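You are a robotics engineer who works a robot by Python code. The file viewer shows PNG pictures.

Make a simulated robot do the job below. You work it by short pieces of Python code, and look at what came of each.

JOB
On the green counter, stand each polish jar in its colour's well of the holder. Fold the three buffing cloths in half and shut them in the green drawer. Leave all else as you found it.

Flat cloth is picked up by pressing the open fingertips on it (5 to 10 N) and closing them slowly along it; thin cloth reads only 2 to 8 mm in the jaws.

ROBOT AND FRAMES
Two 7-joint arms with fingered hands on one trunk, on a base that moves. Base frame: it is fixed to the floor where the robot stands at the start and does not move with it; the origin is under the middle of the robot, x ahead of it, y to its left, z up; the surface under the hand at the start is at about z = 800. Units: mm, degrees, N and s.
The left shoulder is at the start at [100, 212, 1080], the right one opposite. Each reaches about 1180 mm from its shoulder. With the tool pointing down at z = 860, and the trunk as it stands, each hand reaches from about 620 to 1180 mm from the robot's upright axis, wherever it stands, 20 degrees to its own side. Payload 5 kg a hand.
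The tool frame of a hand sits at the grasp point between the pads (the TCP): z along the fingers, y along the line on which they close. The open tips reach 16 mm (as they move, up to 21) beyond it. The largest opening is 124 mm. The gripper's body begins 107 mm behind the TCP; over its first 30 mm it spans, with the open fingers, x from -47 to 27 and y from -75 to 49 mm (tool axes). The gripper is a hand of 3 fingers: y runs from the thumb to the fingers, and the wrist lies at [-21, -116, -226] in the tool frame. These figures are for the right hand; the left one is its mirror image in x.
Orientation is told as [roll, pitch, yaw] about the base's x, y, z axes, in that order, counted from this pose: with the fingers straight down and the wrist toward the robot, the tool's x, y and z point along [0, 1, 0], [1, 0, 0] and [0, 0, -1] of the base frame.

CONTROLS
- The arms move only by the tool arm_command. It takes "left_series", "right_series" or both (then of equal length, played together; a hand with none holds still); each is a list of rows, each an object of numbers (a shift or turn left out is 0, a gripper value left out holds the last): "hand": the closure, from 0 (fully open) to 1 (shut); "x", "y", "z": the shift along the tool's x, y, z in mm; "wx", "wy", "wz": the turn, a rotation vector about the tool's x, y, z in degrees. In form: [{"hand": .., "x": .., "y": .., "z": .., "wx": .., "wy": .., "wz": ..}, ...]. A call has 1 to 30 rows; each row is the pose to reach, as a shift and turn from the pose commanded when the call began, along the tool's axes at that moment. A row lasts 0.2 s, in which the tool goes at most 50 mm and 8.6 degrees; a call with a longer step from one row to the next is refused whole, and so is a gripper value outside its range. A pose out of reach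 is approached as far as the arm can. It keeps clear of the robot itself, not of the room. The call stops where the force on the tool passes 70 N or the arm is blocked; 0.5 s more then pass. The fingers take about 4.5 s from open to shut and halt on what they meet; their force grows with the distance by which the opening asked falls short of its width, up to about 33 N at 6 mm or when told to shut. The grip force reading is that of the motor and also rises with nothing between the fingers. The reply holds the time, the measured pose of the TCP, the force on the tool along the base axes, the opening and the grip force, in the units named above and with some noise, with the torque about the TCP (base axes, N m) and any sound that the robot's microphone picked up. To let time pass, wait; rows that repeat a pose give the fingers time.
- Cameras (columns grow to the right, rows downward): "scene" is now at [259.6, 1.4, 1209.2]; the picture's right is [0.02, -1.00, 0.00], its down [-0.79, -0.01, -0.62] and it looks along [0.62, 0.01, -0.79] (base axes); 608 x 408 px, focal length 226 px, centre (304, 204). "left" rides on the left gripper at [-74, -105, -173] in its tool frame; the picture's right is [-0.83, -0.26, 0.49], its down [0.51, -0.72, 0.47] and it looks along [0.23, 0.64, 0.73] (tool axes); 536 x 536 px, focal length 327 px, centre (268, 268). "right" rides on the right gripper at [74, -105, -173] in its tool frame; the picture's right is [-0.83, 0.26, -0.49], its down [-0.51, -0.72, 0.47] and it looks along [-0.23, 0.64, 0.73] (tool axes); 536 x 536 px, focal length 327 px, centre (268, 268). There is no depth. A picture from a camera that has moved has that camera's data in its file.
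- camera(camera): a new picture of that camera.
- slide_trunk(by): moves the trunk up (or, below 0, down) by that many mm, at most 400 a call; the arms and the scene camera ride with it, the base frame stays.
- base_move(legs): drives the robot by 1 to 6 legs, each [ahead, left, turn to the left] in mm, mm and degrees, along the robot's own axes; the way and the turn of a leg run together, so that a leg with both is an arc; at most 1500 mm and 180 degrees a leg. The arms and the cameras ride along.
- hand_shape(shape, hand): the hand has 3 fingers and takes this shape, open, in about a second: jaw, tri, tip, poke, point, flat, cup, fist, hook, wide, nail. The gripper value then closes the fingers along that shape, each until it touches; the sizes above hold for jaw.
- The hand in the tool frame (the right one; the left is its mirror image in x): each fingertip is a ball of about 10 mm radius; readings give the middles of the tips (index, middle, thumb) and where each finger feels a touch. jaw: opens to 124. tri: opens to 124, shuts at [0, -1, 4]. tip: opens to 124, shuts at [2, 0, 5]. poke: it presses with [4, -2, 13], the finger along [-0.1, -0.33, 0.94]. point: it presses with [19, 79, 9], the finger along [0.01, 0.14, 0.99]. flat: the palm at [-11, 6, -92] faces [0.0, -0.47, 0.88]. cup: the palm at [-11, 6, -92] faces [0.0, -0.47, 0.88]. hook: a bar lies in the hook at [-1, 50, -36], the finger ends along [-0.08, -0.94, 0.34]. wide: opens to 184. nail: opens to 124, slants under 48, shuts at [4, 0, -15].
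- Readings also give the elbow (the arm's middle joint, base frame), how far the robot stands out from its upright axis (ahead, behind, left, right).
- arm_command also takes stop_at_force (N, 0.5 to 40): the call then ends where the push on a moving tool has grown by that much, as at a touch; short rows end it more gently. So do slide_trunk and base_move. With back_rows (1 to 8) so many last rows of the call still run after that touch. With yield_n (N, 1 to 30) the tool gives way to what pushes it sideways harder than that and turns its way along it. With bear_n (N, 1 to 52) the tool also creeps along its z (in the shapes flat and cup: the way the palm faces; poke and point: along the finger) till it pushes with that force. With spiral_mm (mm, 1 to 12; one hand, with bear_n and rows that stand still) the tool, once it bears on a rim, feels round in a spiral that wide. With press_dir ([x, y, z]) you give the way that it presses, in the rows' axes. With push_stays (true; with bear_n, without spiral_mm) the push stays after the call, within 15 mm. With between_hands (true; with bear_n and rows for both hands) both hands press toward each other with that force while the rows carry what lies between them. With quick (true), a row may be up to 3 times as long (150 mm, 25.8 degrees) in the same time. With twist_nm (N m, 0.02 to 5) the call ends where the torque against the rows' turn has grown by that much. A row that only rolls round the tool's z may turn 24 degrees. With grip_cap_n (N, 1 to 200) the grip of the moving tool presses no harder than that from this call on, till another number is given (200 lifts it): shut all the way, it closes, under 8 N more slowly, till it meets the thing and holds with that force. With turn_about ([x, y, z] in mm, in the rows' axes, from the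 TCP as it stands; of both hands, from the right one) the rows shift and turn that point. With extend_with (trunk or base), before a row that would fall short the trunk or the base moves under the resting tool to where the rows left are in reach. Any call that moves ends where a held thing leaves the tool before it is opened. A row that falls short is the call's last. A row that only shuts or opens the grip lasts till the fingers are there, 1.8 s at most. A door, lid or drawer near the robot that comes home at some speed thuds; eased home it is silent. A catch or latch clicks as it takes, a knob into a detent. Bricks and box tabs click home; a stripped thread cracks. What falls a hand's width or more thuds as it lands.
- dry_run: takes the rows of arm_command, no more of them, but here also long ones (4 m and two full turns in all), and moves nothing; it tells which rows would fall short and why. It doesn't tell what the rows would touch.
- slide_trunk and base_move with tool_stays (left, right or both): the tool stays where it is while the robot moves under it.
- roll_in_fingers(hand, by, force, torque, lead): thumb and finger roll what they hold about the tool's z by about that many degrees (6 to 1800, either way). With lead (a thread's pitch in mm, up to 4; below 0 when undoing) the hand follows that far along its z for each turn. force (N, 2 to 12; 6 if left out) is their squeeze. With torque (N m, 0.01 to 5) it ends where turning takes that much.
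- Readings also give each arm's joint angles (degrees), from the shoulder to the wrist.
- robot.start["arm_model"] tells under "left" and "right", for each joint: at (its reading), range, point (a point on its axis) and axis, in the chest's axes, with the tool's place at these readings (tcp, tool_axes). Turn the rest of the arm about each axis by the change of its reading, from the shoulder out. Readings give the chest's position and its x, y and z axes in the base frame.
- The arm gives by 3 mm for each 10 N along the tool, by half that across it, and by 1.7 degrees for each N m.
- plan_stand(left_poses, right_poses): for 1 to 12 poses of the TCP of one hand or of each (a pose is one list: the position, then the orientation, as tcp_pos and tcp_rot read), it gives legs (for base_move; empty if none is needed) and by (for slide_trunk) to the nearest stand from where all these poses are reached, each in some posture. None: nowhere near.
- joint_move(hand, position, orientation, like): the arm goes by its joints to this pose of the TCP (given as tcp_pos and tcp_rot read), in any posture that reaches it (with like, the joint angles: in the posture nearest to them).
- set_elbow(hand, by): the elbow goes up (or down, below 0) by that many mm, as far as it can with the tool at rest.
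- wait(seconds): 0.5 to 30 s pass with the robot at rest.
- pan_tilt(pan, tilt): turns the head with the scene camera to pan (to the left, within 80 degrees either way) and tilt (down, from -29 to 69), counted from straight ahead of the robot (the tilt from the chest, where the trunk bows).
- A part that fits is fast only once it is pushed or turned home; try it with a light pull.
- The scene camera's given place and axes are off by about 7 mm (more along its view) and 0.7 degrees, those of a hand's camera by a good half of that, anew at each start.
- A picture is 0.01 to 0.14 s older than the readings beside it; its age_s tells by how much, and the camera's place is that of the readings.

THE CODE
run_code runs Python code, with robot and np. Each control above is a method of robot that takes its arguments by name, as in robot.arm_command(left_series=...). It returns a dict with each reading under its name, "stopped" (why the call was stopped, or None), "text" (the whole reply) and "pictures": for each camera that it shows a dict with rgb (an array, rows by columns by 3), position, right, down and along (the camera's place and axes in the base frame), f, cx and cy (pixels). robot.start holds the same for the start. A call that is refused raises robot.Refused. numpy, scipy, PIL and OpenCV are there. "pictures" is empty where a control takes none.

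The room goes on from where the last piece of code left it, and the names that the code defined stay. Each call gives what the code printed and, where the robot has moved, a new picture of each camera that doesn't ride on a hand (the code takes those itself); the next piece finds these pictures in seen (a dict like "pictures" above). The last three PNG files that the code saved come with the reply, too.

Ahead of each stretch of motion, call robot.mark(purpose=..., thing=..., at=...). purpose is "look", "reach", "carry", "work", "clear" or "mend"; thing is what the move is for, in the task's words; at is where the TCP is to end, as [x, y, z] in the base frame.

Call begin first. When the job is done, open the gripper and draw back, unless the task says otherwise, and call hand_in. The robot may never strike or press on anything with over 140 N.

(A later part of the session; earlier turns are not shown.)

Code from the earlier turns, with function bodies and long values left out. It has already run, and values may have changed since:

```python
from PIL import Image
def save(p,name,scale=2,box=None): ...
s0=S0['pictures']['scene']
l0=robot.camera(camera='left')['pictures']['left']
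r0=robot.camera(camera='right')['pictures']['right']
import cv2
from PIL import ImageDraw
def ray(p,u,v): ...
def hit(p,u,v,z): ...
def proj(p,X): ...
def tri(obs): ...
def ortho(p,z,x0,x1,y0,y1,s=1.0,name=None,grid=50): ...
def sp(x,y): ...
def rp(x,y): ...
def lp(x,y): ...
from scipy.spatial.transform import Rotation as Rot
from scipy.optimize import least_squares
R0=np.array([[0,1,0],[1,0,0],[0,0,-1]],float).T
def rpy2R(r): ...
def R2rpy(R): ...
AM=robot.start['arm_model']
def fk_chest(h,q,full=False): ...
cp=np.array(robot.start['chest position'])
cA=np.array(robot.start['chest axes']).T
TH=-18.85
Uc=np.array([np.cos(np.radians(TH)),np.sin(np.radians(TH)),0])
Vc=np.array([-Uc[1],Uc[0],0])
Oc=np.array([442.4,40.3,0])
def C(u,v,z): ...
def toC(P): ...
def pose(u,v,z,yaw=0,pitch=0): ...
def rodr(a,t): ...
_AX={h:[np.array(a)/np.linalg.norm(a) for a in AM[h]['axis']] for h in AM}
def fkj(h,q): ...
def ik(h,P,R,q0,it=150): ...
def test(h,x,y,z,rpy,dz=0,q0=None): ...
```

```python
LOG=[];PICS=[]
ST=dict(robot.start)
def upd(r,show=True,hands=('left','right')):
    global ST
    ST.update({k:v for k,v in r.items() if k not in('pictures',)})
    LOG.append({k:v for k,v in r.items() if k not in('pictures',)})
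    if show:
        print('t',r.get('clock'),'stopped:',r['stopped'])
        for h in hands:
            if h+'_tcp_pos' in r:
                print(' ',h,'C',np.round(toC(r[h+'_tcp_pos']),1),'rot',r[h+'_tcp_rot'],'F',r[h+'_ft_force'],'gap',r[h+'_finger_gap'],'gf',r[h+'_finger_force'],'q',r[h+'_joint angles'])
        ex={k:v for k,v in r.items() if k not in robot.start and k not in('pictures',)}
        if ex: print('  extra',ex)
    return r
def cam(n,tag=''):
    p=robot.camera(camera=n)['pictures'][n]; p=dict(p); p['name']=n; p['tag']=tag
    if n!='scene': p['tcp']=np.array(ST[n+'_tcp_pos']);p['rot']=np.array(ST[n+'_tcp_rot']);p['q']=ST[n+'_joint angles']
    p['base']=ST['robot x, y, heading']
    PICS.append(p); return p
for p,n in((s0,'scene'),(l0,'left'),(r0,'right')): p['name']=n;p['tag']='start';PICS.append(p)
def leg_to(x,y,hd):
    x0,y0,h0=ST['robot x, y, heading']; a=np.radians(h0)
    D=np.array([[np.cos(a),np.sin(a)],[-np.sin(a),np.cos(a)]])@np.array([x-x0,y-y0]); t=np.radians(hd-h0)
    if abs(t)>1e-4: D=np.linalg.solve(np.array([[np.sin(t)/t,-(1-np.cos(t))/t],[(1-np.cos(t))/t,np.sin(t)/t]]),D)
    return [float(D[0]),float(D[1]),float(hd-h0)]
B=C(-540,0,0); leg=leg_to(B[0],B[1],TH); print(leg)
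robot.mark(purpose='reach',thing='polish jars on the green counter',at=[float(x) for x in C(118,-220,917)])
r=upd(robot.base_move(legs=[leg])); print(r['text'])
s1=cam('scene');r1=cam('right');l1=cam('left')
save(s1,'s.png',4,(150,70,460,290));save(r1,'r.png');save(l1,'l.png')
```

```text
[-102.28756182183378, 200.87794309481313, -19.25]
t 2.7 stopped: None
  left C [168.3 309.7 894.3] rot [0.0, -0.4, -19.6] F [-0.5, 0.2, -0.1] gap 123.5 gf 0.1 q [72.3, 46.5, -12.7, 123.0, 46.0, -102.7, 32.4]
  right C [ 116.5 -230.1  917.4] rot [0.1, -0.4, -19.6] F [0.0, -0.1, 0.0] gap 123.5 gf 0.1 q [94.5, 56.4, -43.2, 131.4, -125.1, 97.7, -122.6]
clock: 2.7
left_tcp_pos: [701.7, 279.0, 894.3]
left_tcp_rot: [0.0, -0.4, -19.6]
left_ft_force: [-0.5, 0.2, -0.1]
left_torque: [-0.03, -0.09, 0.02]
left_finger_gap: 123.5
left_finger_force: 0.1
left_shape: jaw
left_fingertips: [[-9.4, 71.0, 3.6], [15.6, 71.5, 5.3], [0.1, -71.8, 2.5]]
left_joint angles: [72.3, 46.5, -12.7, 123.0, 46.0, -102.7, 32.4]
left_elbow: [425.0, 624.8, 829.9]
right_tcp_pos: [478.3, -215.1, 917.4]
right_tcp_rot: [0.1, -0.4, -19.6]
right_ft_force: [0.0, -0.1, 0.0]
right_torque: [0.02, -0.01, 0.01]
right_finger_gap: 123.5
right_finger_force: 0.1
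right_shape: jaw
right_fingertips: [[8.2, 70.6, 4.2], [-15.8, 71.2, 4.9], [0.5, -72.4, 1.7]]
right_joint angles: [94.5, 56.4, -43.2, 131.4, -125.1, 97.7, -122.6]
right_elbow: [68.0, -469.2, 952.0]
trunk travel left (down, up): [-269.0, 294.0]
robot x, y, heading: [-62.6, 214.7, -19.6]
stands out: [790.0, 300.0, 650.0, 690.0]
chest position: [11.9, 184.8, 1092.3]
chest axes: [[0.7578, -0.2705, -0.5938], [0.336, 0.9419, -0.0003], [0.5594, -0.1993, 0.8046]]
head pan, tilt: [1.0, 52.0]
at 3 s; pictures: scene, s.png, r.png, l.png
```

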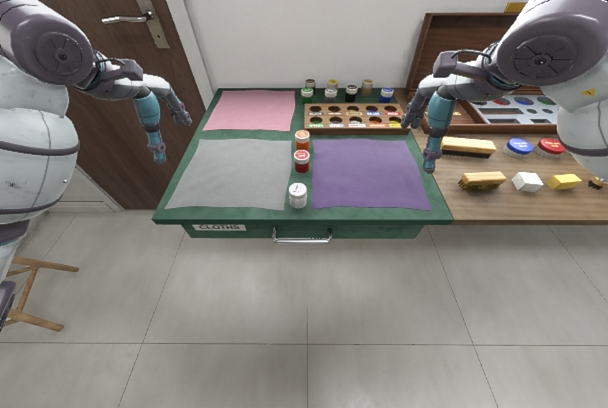

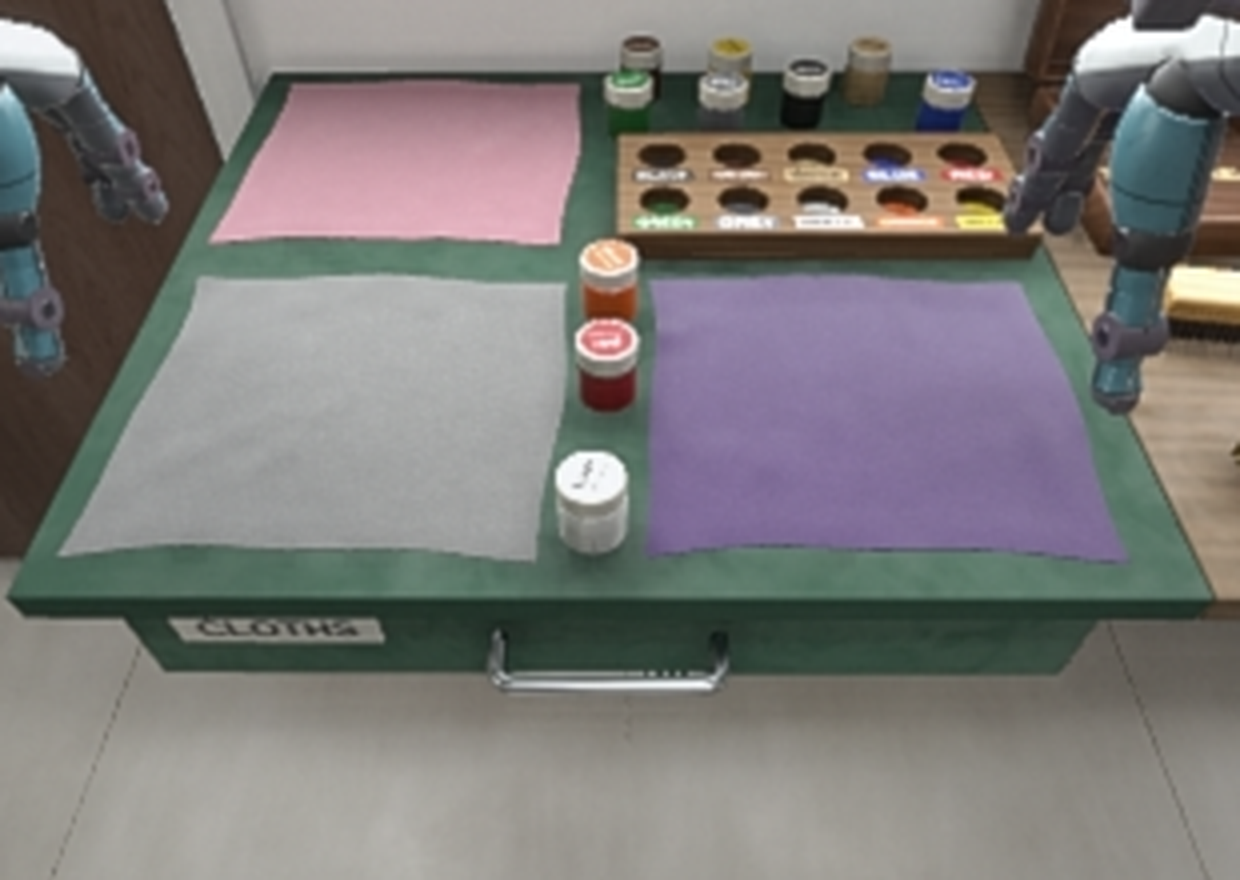

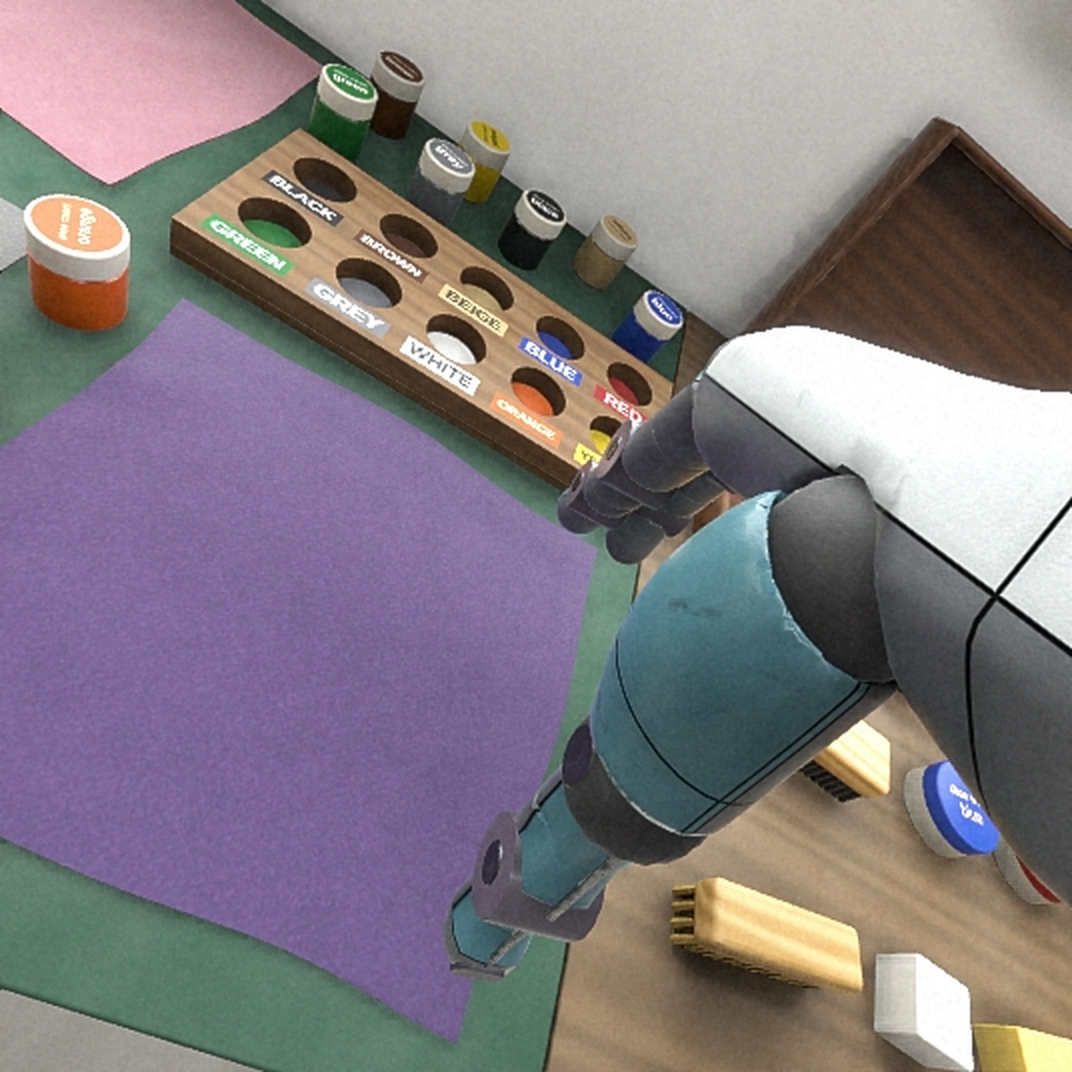

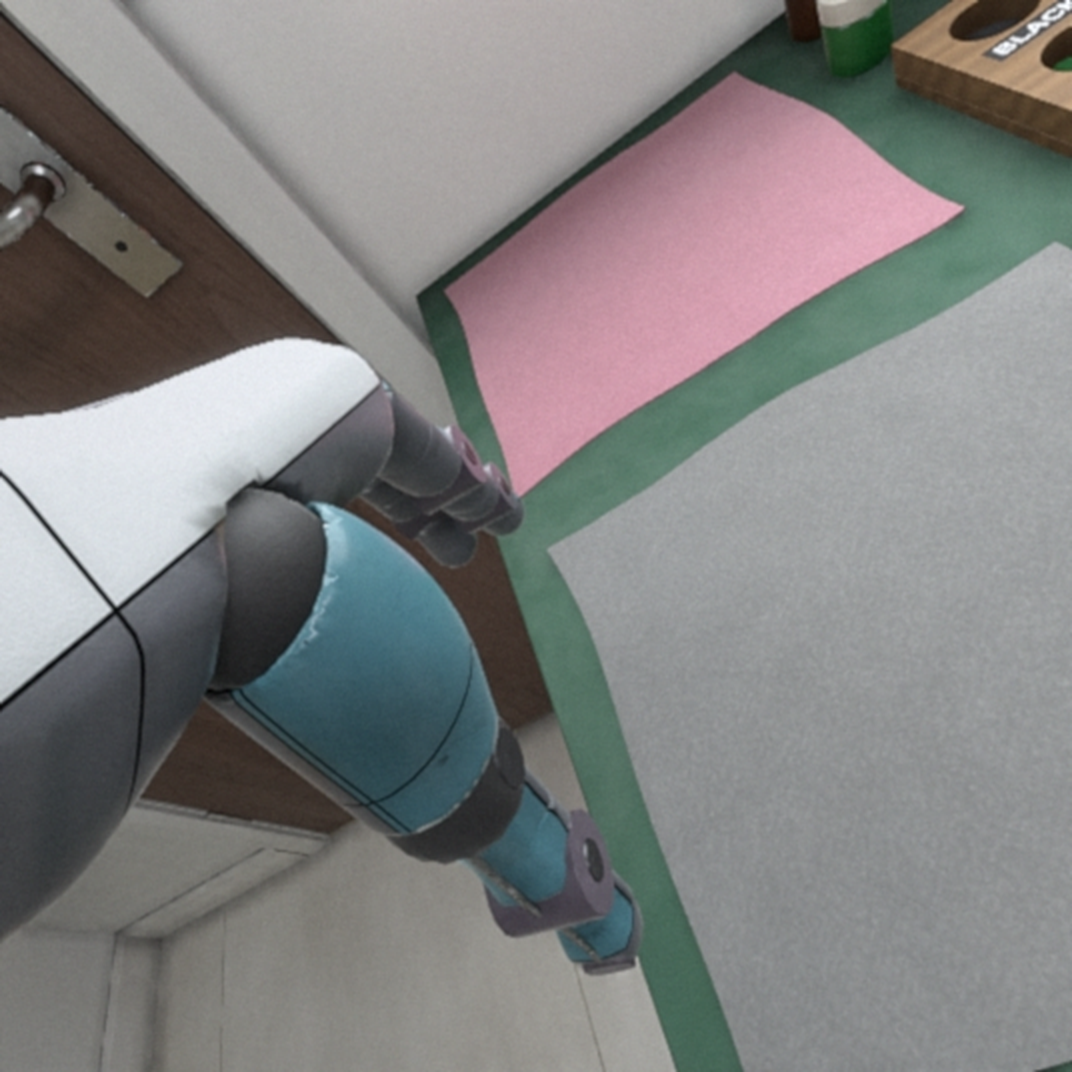

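```python
def cam(n,tag='',k=4):
    ps=[robot.camera(camera=n)['pictures'][n] for i in range(k)]
    p=dict(ps[-1]); p['rgb']=np.round(np.mean([q['rgb'] for q in ps],0)).astype(np.uint8); p['name']=n; p['tag']=tag
    p['spread']=float(np.abs(np.array([q['position'] for q in ps])-ps[-1]['position']).max())
    if n!='scene': p['tcp']=np.array(ST[n+'_tcp_pos']);p['rot']=np.array(ST[n+'_tcp_rot']);p['q']=ST[n+'_joint angles']
    p['base']=ST['robot x, y, heading']
    PICS.append(p); return p
s1=cam('scene',k=6);r1=cam('right',k=6);l1=cam('left',k=6)
print(s1['spread'],r1['spread'])
def orthoC(p,z,u0,u1,v0,v1,s=1.0,name=None,grid=50):
    us=u1-(np.arange(int((u1-u0)*s))+.5)/s; vs=v1-(np.arange(int((v1-v0)*s))+.5)/s
    UU,VV=np.meshgrid(us,vs,indexing='ij')
    P=Oc+UU[...,None]*Uc+VV[...,None]*Vc+np.array([0,0,z])
    uv=proj(p,P).astype(np.float32)
    zz=(P-np.array(p['position']))@np.array(p['along'])
    im=cv2.remap(p['rgb'],uv[...,0]-0.5,uv[...,1]-0.5,cv2.INTER_CUBIC)
    im[zz<=0]=0
    I=Image.fromarray(im)
    if grid:
        d=ImageDraw.Draw(I,'RGBA')
        for x in np.arange(np.ceil(u0/grid)*grid,u1,grid):
            d.line([(0,(u1-x)*s),(I.width,(u1-x)*s)],fill=(255,255,0,60)); d.text((2,(u1-x)*s),str(int(x)),fill=(255,255,0,255))
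        for y in np.arange(np.ceil(v0/grid)*grid,v1,grid):
            d.line([((v1-y)*s,0),((v1-y)*s,I.height)],fill=(255,255,0,60)); d.text(((v1-y)*s+2,2),str(int(y)),fill=(255,255,0,255))
    if name: I.save(name)
    return im
orthoC(r1,822,200,680,-350,60,2.5,'a.png');orthoC(s1,822,200,680,-350,60,2.5,'b.png');
save(r1,'c.png',8,(0,80,130,190))
```

```text
0.0 0.0
at 3 s; pictures: a.png, b.png, c.png
```

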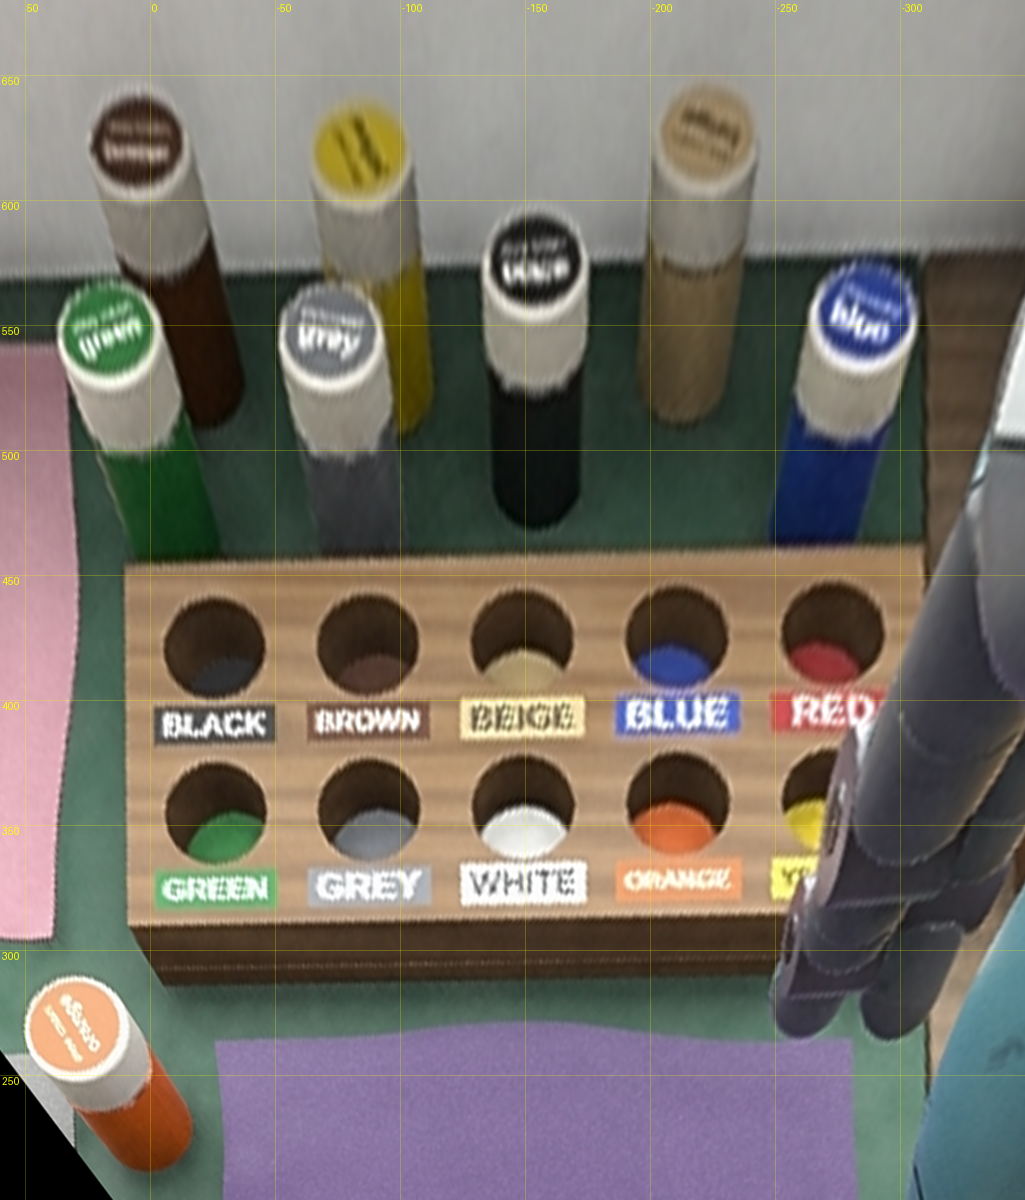

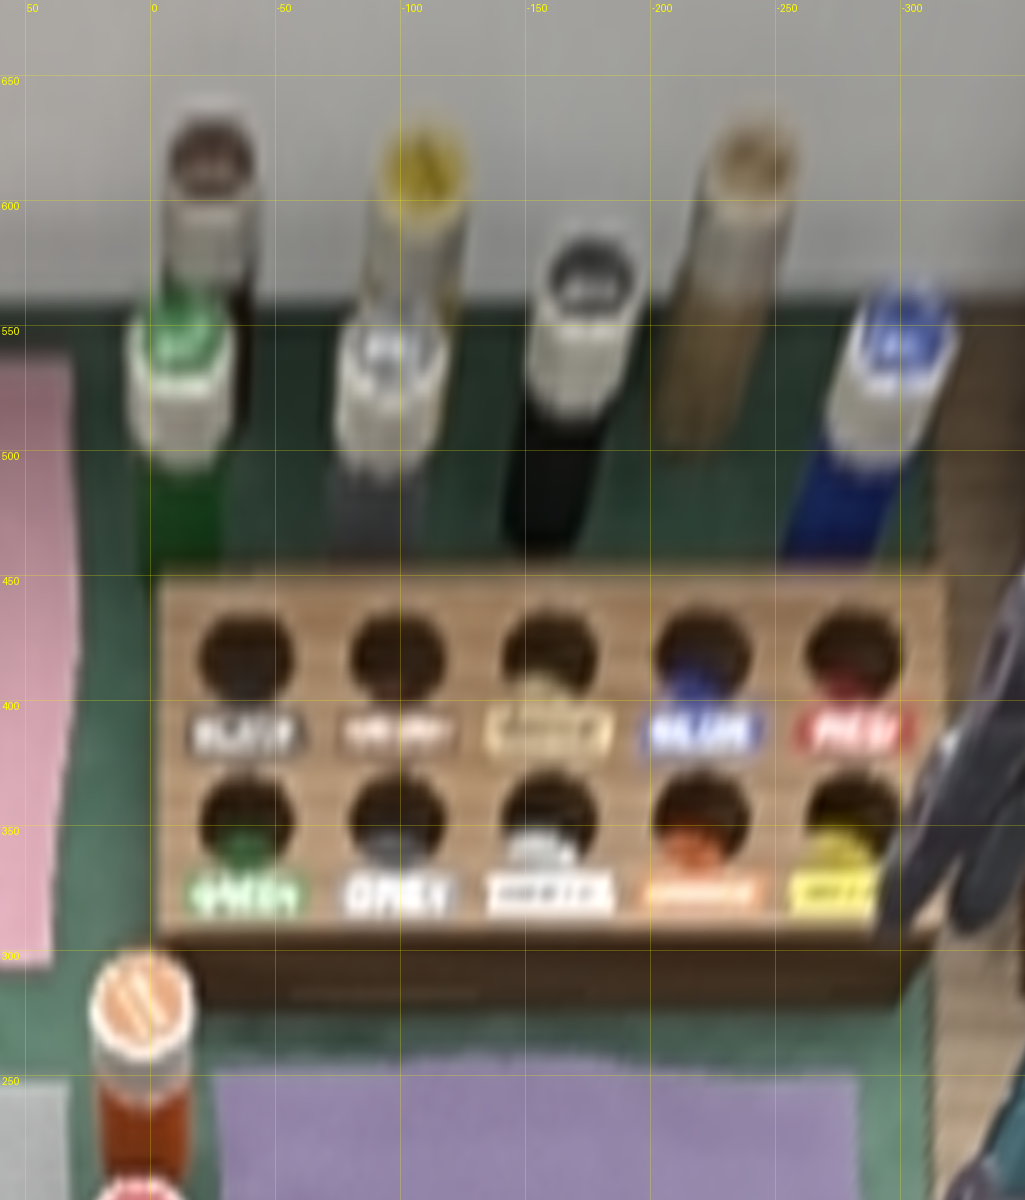

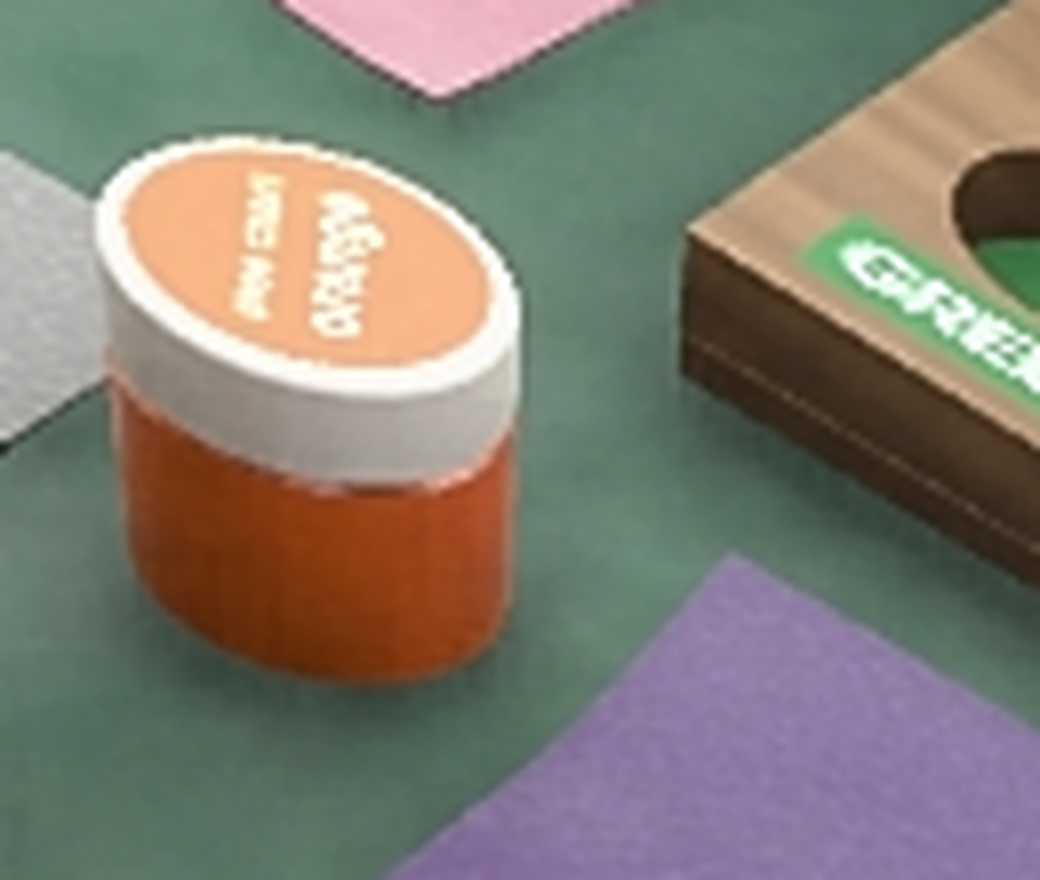

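```python
from scipy.ndimage import map_coordinates, gaussian_filter
RC=np.array([Uc,Vc,[0,0,1]])   # base->C
def nomcam(p):
    R=RC@np.array([p['right'],p['down'],p['along']]).T
    U_,_,V_=np.linalg.svd(R); return U_@V_,toC(np.array(p['position'],float))
def ex(w): 
    t=np.linalg.norm(w); return np.eye(3) if t<1e-12 else rodr(np.array(w)/t,np.radians(t))
def camof(p,M,d=None):
    if 'Rn' not in p: p['Rn'],p['tn']=nomcam(p)
    m=M['m_'+p['name']]; R=p['Rn']@ex(m[:3]); t=p['tn']+p['Rn']@m[3:]
    if d is None: d=M.get('d_%d'%p.get('id',-1),np.zeros(6))
    # per-picture error: turn about a point 200 mm ahead of the camera, C axes
    c=t+R[:,2]*200; E=ex(d[:3]); return E@R,c+E@(t-c)+d[3:]
def pj(p,cm,X):
    Y=(np.asarray(X,float)-cm[1])@cm[0]
    return np.stack([p['cx']+p['f']*Y[...,0]/Y[...,2],p['cy']+p['f']*Y[...,1]/Y[...,2]],-1)
def hitC(p,cm,u,v,z):
    d=cm[0]@np.array([(u-p['cx'])/p['f'],(v-p['cy'])/p['f'],1]); return cm[1]+d*(z-cm[1][2])/d[2]
WELLS=dict(green=(0,0),grey=(0,1),white=(0,2),orange=(0,3),yellow=(0,4),black=(1,0),brown=(1,1),beige=(1,2),blue=(1,3),red=(1,4))
def hpt(M,a,b,z=None):
    h=M['hold']; c,s=np.cos(np.radians(h[2])),np.sin(np.radians(h[2]))
    a=np.asarray(a,float);b=np.asarray(b,float)
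    return np.stack([h[0]+c*a-s*b,h[1]+s*a+c*b,np.full_like(a+b,M['hz'][0] if z is None else z)],-1)
def well(M,n): i,j=WELLS[n]; return hpt(M,i*M['hdim'][0],-j*M['hdim'][1])
def hcorn(M,k,z=None):
    d=M['hdim']; a=dict(F=-d[3],B=d[0]+d[4])[k[0]]; b=dict(L=d[5],R=-4*d[1]-d[5])[k[1]]; return hpt(M,a,b,z)
M=dict(m_scene=np.zeros(6),m_left=np.zeros(6),m_right=np.zeros(6),hold=np.array([352.,-33,0.5]),hz=np.array([824.]),hdim=np.array([65.5,61,20,43,33,36.]),zc=np.array([800.]),jdim=np.array([18.6,16.,49,13]))
JAR0=dict(green=(489,-9),grey=(486,-88),brown=(553,-20),yellow=(551,-99),orange=(243,4),red=(158,3),white=(47,11),black=(508,-157),blue=(487,-283),beige=(553,-222))
for k,v in JAR0.items(): M['j_'+k]=np.array(v,float)
for i,p in enumerate([s0,r0,l0,s1,r1,l1]): p['id']=i; M['d_%d'%i]=np.zeros(6)
def sp1(x,y): return (s1,150+x/4,70+y/4)
def rp1(x,y): return (r1,x/2,y/2)
def lp1(x,y): return (l1,x/2,y/2)
PT=dict(pNL=[sp(369,246),lp(661,415),sp1(209,241)],pNR=[sp(706,325),rp(137,362),sp1(558,244),rp1(109,184),lp1(964,208)],
pFR=[sp(803,147),rp(459,256),sp1(580,85),lp1(736,72)],pFL=[sp(522,98),lp(640,160),sp1(291,85),lp1(445,289)],
gNL=[sp(92,542),sp1(58,556)],gNR=[sp(524,688),sp1(536,562)],gFR=[sp(691,373),sp1(567,285),lp1(1057,242)],gFL=[sp(341,284),lp(681,477),sp1(199,277),lp1(547,548)],
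uNL=[sp(638,720),sp1(648,557)],uNR=[sp(1223,921),sp1(1128,561),rp1(458,1043)],uFR=[sp(1229,502),sp1(1021,284),rp1(597,547)],uFL=[sp(781,393),rp(155,511),sp1(651,281),rp1(183,298)],
cFL=[sp(38,572),sp1(8,597)],cFR=[sp(1328,1018),sp1(1213,600)],cBL=[sp(510,82),lp(609,160),sp1(272,72),lp1(416,296)],cBR=[sp(1262,215),rp1(690,313)])
for k,o in PT.items(): M['p_'+k]=toC(hit(*o[0],800))[:2]
OBS=[]  # (picture, function(M)->3D points, uv, normals or None, sigma)
for k,o in PT.items():
    for p,u,v in o: OBS.append((p,(lambda M,k=k:np.r_[M['p_'+k],M['zc'][0]+(0 if k[0]=='c' else 1.5)][None]),np.array([[u,v]]),None,0.6))
for k,o in dict(FL=[sp(765,328),rp(171,417),sp1(617,233),rp1(172,217),lp1(893,45)],BL=[sp(815,217),rp(386,321),sp1(617,135),rp1(300,128)],BR=[sp1(999,133),sp(1268,302)],FR=[sp(1278,449),rp(672,915)]).items():
    for p,u,v in o: OBS.append((p,(lambda M,k=k:hcorn(M,k)[None]),np.array([[u,v]]),None,0.6))
for p,u,v in [rp(170,450),rp1(171,253),lp1(896,84)]: OBS.append((p,(lambda M:hcorn(M,'FL',M['zc'][0])[None]),np.array([[u,v]]),None,0.6))
for k,o in dict(green=[sp(843,158),rp(460,281),rp1(349,81)],grey=[sp(949,181),rp(548,376),rp1(450,156)],brown=[sp(875,120),rp(529,268),rp1(402,67)],yellow=[sp(977,139),rp(609,354),rp1(490,137)],orange=[sp(729,362),sp1(609,256),rp1(77,226)],red=[sp(683,460),sp1(607,340)],white=[sp(592,620),sp1(592,477)],black=[rp1(545,207),sp1(808,67)],beige=[rp1(620,231),sp1(870,46)],blue=[rp1(664,307),sp1(951,80)]).items():
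    for p,u,v in o: OBS.append((p,(lambda M,k=k:np.r_[M['j_'+k],M['zc'][0]+M['jdim'][2]][None]),np.array([[u,v]]),None,0.6))
PRI={'m_scene':(np.zeros(6),np.array([.5,.5,.5,4,4,6])),'m_left':(np.zeros(6),np.array([.3,.3,.3,2.5,2.5,3.5])),'m_right':(np.zeros(6),np.array([.3,.3,.3,2.5,2.5,3.5])),'zc':(np.array([800.]),np.array([5.])),'hdim':(M['hdim'].copy(),np.ones(6)*3),'jdim':(M['jdim'].copy(),np.ones(4)*3)}
DS=np.array([.12,.12,.12,.8,.8,.8])
def solve(M,obs,keys,loss='soft_l1',ds=None):
    keys=list(keys); sz=[len(M[k]) for k in keys]; off=np.r_[0,np.cumsum(sz)]
    pics={id(o[0]):o[0] for o in obs}
    def un(x):
        N=dict(M)
        for i,k in enumerate(keys): N[k]=x[off[i]:off[i+1]]
        return N
    def f(x,pri=True):
        N=un(x); cms={i:camof(p,N) for i,p in pics.items()}; out=[]
        for p,fn,uv,n,s in obs:
            e=pj(p,cms[id(p)],fn(N))-uv
            out.append((e.ravel() if n is None else (e*n).sum(1))/(s if pri else 1))
        if pri:
            for k in keys:
                if k in PRI: out.append((N[k]-PRI[k][0])/PRI[k][1])
                elif k[:2]=='d_': out.append(N[k]/(DS if ds is None else ds))
        return np.concatenate(out)
    r=least_squares(f,np.concatenate([M[k] for k in keys]),loss=loss,f_scale=1.5,max_nfev=25)
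    e=f(r.x,False); N=un(r.x); N['_rms']=np.array([np.sqrt(np.mean(e**2)),np.median(np.abs(e))]); return N
allk=lambda M:[k for k in M if k[0]!='_']
M=solve(M,OBS,allk(M))
np.set_printoptions(precision=2,suppress=True,linewidth=160)
for k in M: print(k,M[k])
```

```text
m_scene [-0.01 -0.25 -0.44 -2.78 -1.86  0.53]
m_left [ 0.04  0.02  0.82  3.65  4.23 -7.18]
m_right [-0.27 -0.27  0.11  2.7  -1.76  4.64]
hold [353.41 -30.16   0.21]
hz [823.9]
hdim [64.84 60.39 20.   42.34 32.34 35.7 ]
zc [800.59]
jdim [18.6 16.  45.8 13. ]
j_green [497.82  -1.35]
j_grey [494.49 -81.21]
j_brown [563.36 -13.07]
j_yellow [559.2  -92.84]
j_orange [246.91  10.57]
j_red [161.14   9.83]
j_white [48.5  16.08]
j_black [ 518.85 -155.81]
j_blue [ 501.23 -273.18]
j_beige [ 562.46 -217.12]
d_0 [-0.01  0.    0.01 -0.1  -0.12  0.03]
d_1 [-0.09  0.11 -0.01  0.46 -0.49  0.05]
d_2 [ 0.02 -0.01  0.04  0.21  0.5   0.25]
d_3 [-0.   -0.    0.01  0.2   0.18  0.  ]
d_4 [ 0.09 -0.05 -0.    0.04  0.45  0.  ]
d_5 [ 0.03 -0.01 -0.11 -1.   -0.54 -0.37]
p_pNL [323.56 318.92]
p_pNR [327.65  50.45]
p_pFR [576.83  41.75]
p_pFL [578.39 311.61]
p_gNL [ 23.88 316.17]
p_gNR [24.31 46.65]
p_gFR [268.44  41.29]
p_gFL [277.59 312.75]
p_uNL [ 28.07 -14.79]
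p_uNR [  27.57 -284.54]
p_uFR [ 283.36 -289.86]
p_uFL [283.83 -18.91]
p_cFL [ -2.9  332.56]
p_cFR [   3.06 -323.7 ]
p_cBL [604.68 337.6 ]
p_cBR [ 613.63 -322.8 ]
_rms [9.67 0.26]
at 3 s; pictures: none, as the robot has not moved
```

```python
keep=[]
for o in OBS:
    p,fn,uv,n,s=o; e=pj(p,camof(p,M),fn(M))-uv
    if np.abs(e).max()>1.5: print(p['id'],uv,e,fn(M))
    if np.abs(e).max()<3: keep.append(o)
OBS=keep
def circ(c,r,a): a=np.asarray(a); return np.asarray(c)+np.stack([r*np.cos(a),r*np.sin(a),0*a],-1)
def curves_holder(M,cm):
    L=[]
    for n in WELLS:
        a=np.linspace(0,2*np.pi,28,endpoint=False)
        L.append(('w_'+n,lambda M,e=0,n=n,a=a:circ(well(M,n),M['hdim'][2],a+e)))
    for k1,k2,N in(('FL','FR',40),('BL','BR',40),('FL','BL',16),('FR','BR',16)):
        t=np.linspace(.04,.96,N)[:,None]
        L.append(('h_'+k1+k2,lambda M,e=0,k1=k1,k2=k2,t=t:hcorn(M,k1)*(1-t-e*.1)+hcorn(M,k2)*(t+e*.1)))
    return L
def jbase(M,k):
    j=M['j_'+k]; return np.r_[j[:2],M['zc'][0] if len(j)==2 else j[2]]
def jaxis(M,k):
    j=M['j_'+k]; return np.eye(3) if len(j)<5 else ex([j[3],j[4],0])
def curves_jar(M,cm,k):
    b=jbase(M,k); d=jaxis(M,k).T@(cm[1]-b); a0=np.arctan2(d[1],d[0]); D=np.hypot(d[0],d[1]); r=M['jdim'][0]; sl=np.arccos(min(r/D,.999))
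    W=lambda M,X:jbase(M,k)+X@jaxis(M,k).T
    L=[]
    if k!='white':
        a=np.linspace(0,2*np.pi,28,endpoint=False); L.append(('lab_'+k,lambda M,e=0,a=a:W(M,circ([0,0,M['jdim'][2]],M['jdim'][1],a+e))))
        a=a0+np.linspace(-sl*.8,sl*.8,10); L.append(('lidb_'+k,lambda M,e=0,a=a:W(M,circ([0,0,M['jdim'][2]-M['jdim'][3]],M['jdim'][0],a+e))))
    else:
        a=a0+np.linspace(sl*1.05,2*np.pi-sl*1.05,20); L.append(('top_'+k,lambda M,e=0,a=a:W(M,circ([0,0,M['jdim'][2]-.4],M['jdim'][0]-.2,a+e))))
    for sg in(-1,1):
        t=np.linspace(.15,.85,5); aa=a0+sg*sl
        L.append(('side_'+k,lambda M,e=0,t=t,aa=aa:W(M,np.stack([M['jdim'][0]*np.cos(aa)+0*t,M['jdim'][0]*np.sin(aa)+0*t,M['jdim'][2]-M['jdim'][3]*(t+e)],-1))))
    a=a0+np.linspace(-sl*.85,sl*.85,14); L.append(('bot_'+k,lambda M,e=0,a=a:W(M,circ([0,0,M['jb'][1]],M['jb'][0],a+e))))
    return L
M['jb']=np.array([17.,1.]);PRI['jb']=(np.array([17.,1.]),np.array([2,.7]))
def occluded(M,cm,X,jars,own=None,holder=True):
    occ=np.zeros(len(X),bool); D=cm[1]-X; Ln=np.linalg.norm(D,axis=1,keepdims=True); D=D/Ln
    S=X[:,None]+D[:,None]*np.arange(2,160,1.5)[None,:,None]
    for k in jars:
        if k==own: continue
        q=(S-jbase(M,k))@jaxis(M,k); occ|=((np.hypot(q[...,0],q[...,1])<M['jdim'][0]+2)&(q[...,2]>-1)&(q[...,2]<M['jdim'][2]+2)).any(1)
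    if holder:
        a=hcorn(M,'FR');b=hcorn(M,'BL')
        occ|=((S[...,0]>a[0]-2)&(S[...,0]<b[0]+2)&(S[...,1]>a[1]-2)&(S[...,1]<b[1]+2)&(S[...,2]<a[2]+1)).any(1)
    return occ
def edges(p,M,jars,fitjars=None,holder=True,rng=2.5,thr=7,sig=0.5,skip=()):
    cm=camof(p,M); im=p.setdefault('sm',gaussian_filter(p['rgb'].astype(float),(0.6,0.6,0))); H,W=im.shape[:2]; out=[]
    cs=[(n,f,None) for n,f in curves_holder(M,cm)] if holder else []
    for k in (jars if fitjars is None else fitjars): cs+=[(n,f,k) for n,f in curves_jar(M,cm,k)]
    for nm,fn,own in cs:
        if any(nm.startswith(s) for s in skip): continue
        X=fn(M)
        if (((X-cm[1])@cm[0])[:,2]<30).any(): continue
        uv=pj(p,cm,X); t=pj(p,cm,fn(M,.01))-uv; t/=np.linalg.norm(t,axis=1,keepdims=True); n=np.stack([-t[:,1],t[:,0]],1)
        ok=(uv[:,0]>5)&(uv[:,0]<W-5)&(uv[:,1]>5)&(uv[:,1]<H-5)&~occluded(M,cm,X,jars,own,own is not None)
        if 'mask' in p: ok&=~p['mask'][np.clip(uv[:,1].astype(int),0,H-1),np.clip(uv[:,0].astype(int),0,W-1)]
        if not ok.any(): continue
        ss=np.arange(-rng-.5,rng+.51,.125)
        prof=0
        for dt in(-.7,0,.7):
            Q=uv[:,None]+n[:,None]*ss[None,:,None]+t[:,None]*dt
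            prof=prof+np.stack([map_coordinates(im[...,c],[Q[...,1]-.5,Q[...,0]-.5],order=1,mode='nearest') for c in range(3)],-1)/3
        g=np.linalg.norm(prof[:,8:]-prof[:,:-8],axis=2); sc=ss[4:-4]
        gw=g*np.exp(-.5*(sc/(rng*.9))**2); i=gw.argmax(1); best=[]
        for r_,ii in enumerate(i):
            while 0<ii<len(sc)-1 and max(g[r_,ii-1],g[r_,ii+1])>g[r_,ii]: ii+= 1 if g[r_,ii+1]>g[r_,ii-1] else -1
            if ii in(0,len(sc)-1) or g[r_,ii]<thr: ok[r_]=False; best.append(0); continue
            lo,hi=max(0,ii-8),min(len(sc),ii+9); w=np.clip(g[r_,lo:hi]-.6*g[r_,ii],0,None); best.append((w*sc[lo:hi]).sum()/w.sum())
        e=uv+n*np.array(best)[:,None]
        if ok.any(): out.append((p,(lambda M,fn=fn,ok=ok.copy():fn(M)[ok]),e[ok],n[ok],sig))
    return out
def overlay(p,M,jars,name,box=None,scale=3,obs=None):
    box=box or (0,0,p['rgb'].shape[1],p['rgb'].shape[0]); I=Image.fromarray(p['rgb']).crop(box); I=I.resize((int(I.width*scale),int(I.height*scale)),Image.BICUBIC); d=ImageDraw.Draw(I); cm=camof(p,M)
    cs=curves_holder(M,cm)
    for k in jars: cs+=curves_jar(M,cm,k)
    for nm,fn in cs:
        for u,v in (pj(p,cm,fn(M))-box[:2])*scale: d.ellipse([u-1.2,v-1.2,u+1.2,v+1.2],fill=(0,255,255))
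    for o in obs or []:
        if o[0] is p:
            for u,v in (o[2]-box[:2])*scale: d.ellipse([u-1,v-1,u+1,v+1],fill=(255,0,0))
    I.save(name)
def polymask(shape,polys):
    m=np.zeros(shape[:2],np.uint8)
    for P in polys: cv2.fillPoly(m,[np.array(P,np.int32)],1)
    return m>0
mo=polymask(r0['rgb'].shape,[np.array([(545,520),(600,420),(700,340),(780,310),(1072,370),(1072,940),(880,720),(700,860),(610,950),(480,990),(430,940),(480,800),(555,750),(610,610),(590,570)])/2])
r0['mask']=mo;r1['mask']=mo
s0['mask']=polymask(s0['rgb'].shape,[[(398,128),(410,70),(470,60),(455,130),(446,160),(433,176),(420,174),(423,125),(410,133)]])
s1['mask']=polymask(s1['rgb'].shape,[[(398,130),(410,70),(470,60),(455,130),(446,160),(433,176),(420,174),(423,125),(410,133)]])
JARS=list(JAR0)
M=solve(M,OBS,allk(M))
for it in range(2):
    E=edges(r0,M,JARS,rng=2.5-it)+edges(r1,M,JARS,rng=2.5-it)+edges(l1,M,JARS,['green'],rng=2.5-it,sig=.8)+edges(s0,M,JARS,['white','red','orange'],rng=1.5,sig=.8)+edges(s1,M,JARS,['white','red','orange'],rng=1.5,sig=.8)
    M=solve(M,OBS+E,allk(M))
EO={0:E}
for k in M: print(k,M[k])
overlay(r1,M,JARS,'a.png',(0,0,380,260),3.5,E);overlay(r0,M,JARS,'b.png',(0,100,380,400),3.5,E);overlay(s1,M,JARS,'c.png',(270,70,420,220),7,E)
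```

```text
5 [[482. 104.]] [[-9.37 -2.06]] [[327.65  50.45 802.09]]
5 [[368.  36.]] [[-3.74 -0.61]] [[576.83  41.75 802.09]]
0 [[312.75 163.25]] [[-0.26  2.19]] [[268.44  41.29 802.09]]
1 [[ 85.5 208.5]] [[ 1.8  -0.24]] [[310.94   5.38 823.9 ]]
5 [[446.5  22.5]] [[85.82 33.95]] [[310.94   5.38 823.9 ]]
1 [[ 85. 225.]] [[ 0.23 -1.62]] [[310.94   5.38 800.59]]
5 [[448.  42.]] [[82.2  37.47]] [[310.94   5.38 800.59]]
m_scene [ 0.04 -0.51 -0.25 -2.41 -2.34 -0.35]
m_left [ 0.01  0.06  0.18  1.01  1.56 -2.23]
m_right [ 0.05 -0.42  0.33  0.96  0.75  2.77]
hold [348.74 -28.28   0.4 ]
hz [826.25]
hdim [64.44 60.21 19.91 43.2  33.72 35.23]
zc [802.71]
jdim [19.02 16.5  46.58 14.62]
j_green [493.15  -0.54]
j_grey [490.86 -80.3 ]
j_brown [559.36 -11.45]
j_yellow [554.56 -91.15]
j_orange [244.16  11.6 ]
j_red [161.32  11.64]
j_white [47.27 17.9 ]
j_black [ 513.94 -153.7 ]
j_blue [ 494.06 -270.37]
j_beige [ 558.39 -214.89]
d_0 [-0.01 -0.03 -0.    0.05  0.07  0.09]
d_1 [ 0.01  0.05  0.01  0.1  -0.27  0.24]
d_2 [-0.    0.01 -0.01  0.15 -0.01  0.07]
d_3 [ 0.02  0.02  0.02 -0.    0.04 -0.03]
d_4 [ 0.05 -0.03 -0.01  0.04  0.14 -0.33]
d_5 [ 0.01 -0.01 -0.01 -0.35  0.03 -0.11]
p_pNL [325.82 321.55]
p_pNR [325.25  52.76]
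p_pFR [576.48  45.31]
p_pFL [580.14 316.05]
p_gNL [ 24.23 319.06]
p_gNR [23.81 48.56]
p_gFR [275.87  44.58]
p_gFL [280.64 314.75]
p_uNL [ 27.36 -12.83]
p_uNR [  25.37 -280.96]
p_uFR [ 279.1  -286.33]
p_uFL [280.15 -17.35]
p_cFL [ -2.56 335.57]
p_cFR [   1.59 -320.01]
p_cBL [605.9 342. ]
p_cBR [ 608.04 -319.23]
_rms [0.36 0.18]
jb [18.62  1.31]
at 3 s; pictures: a.png, b.png, c.png
```

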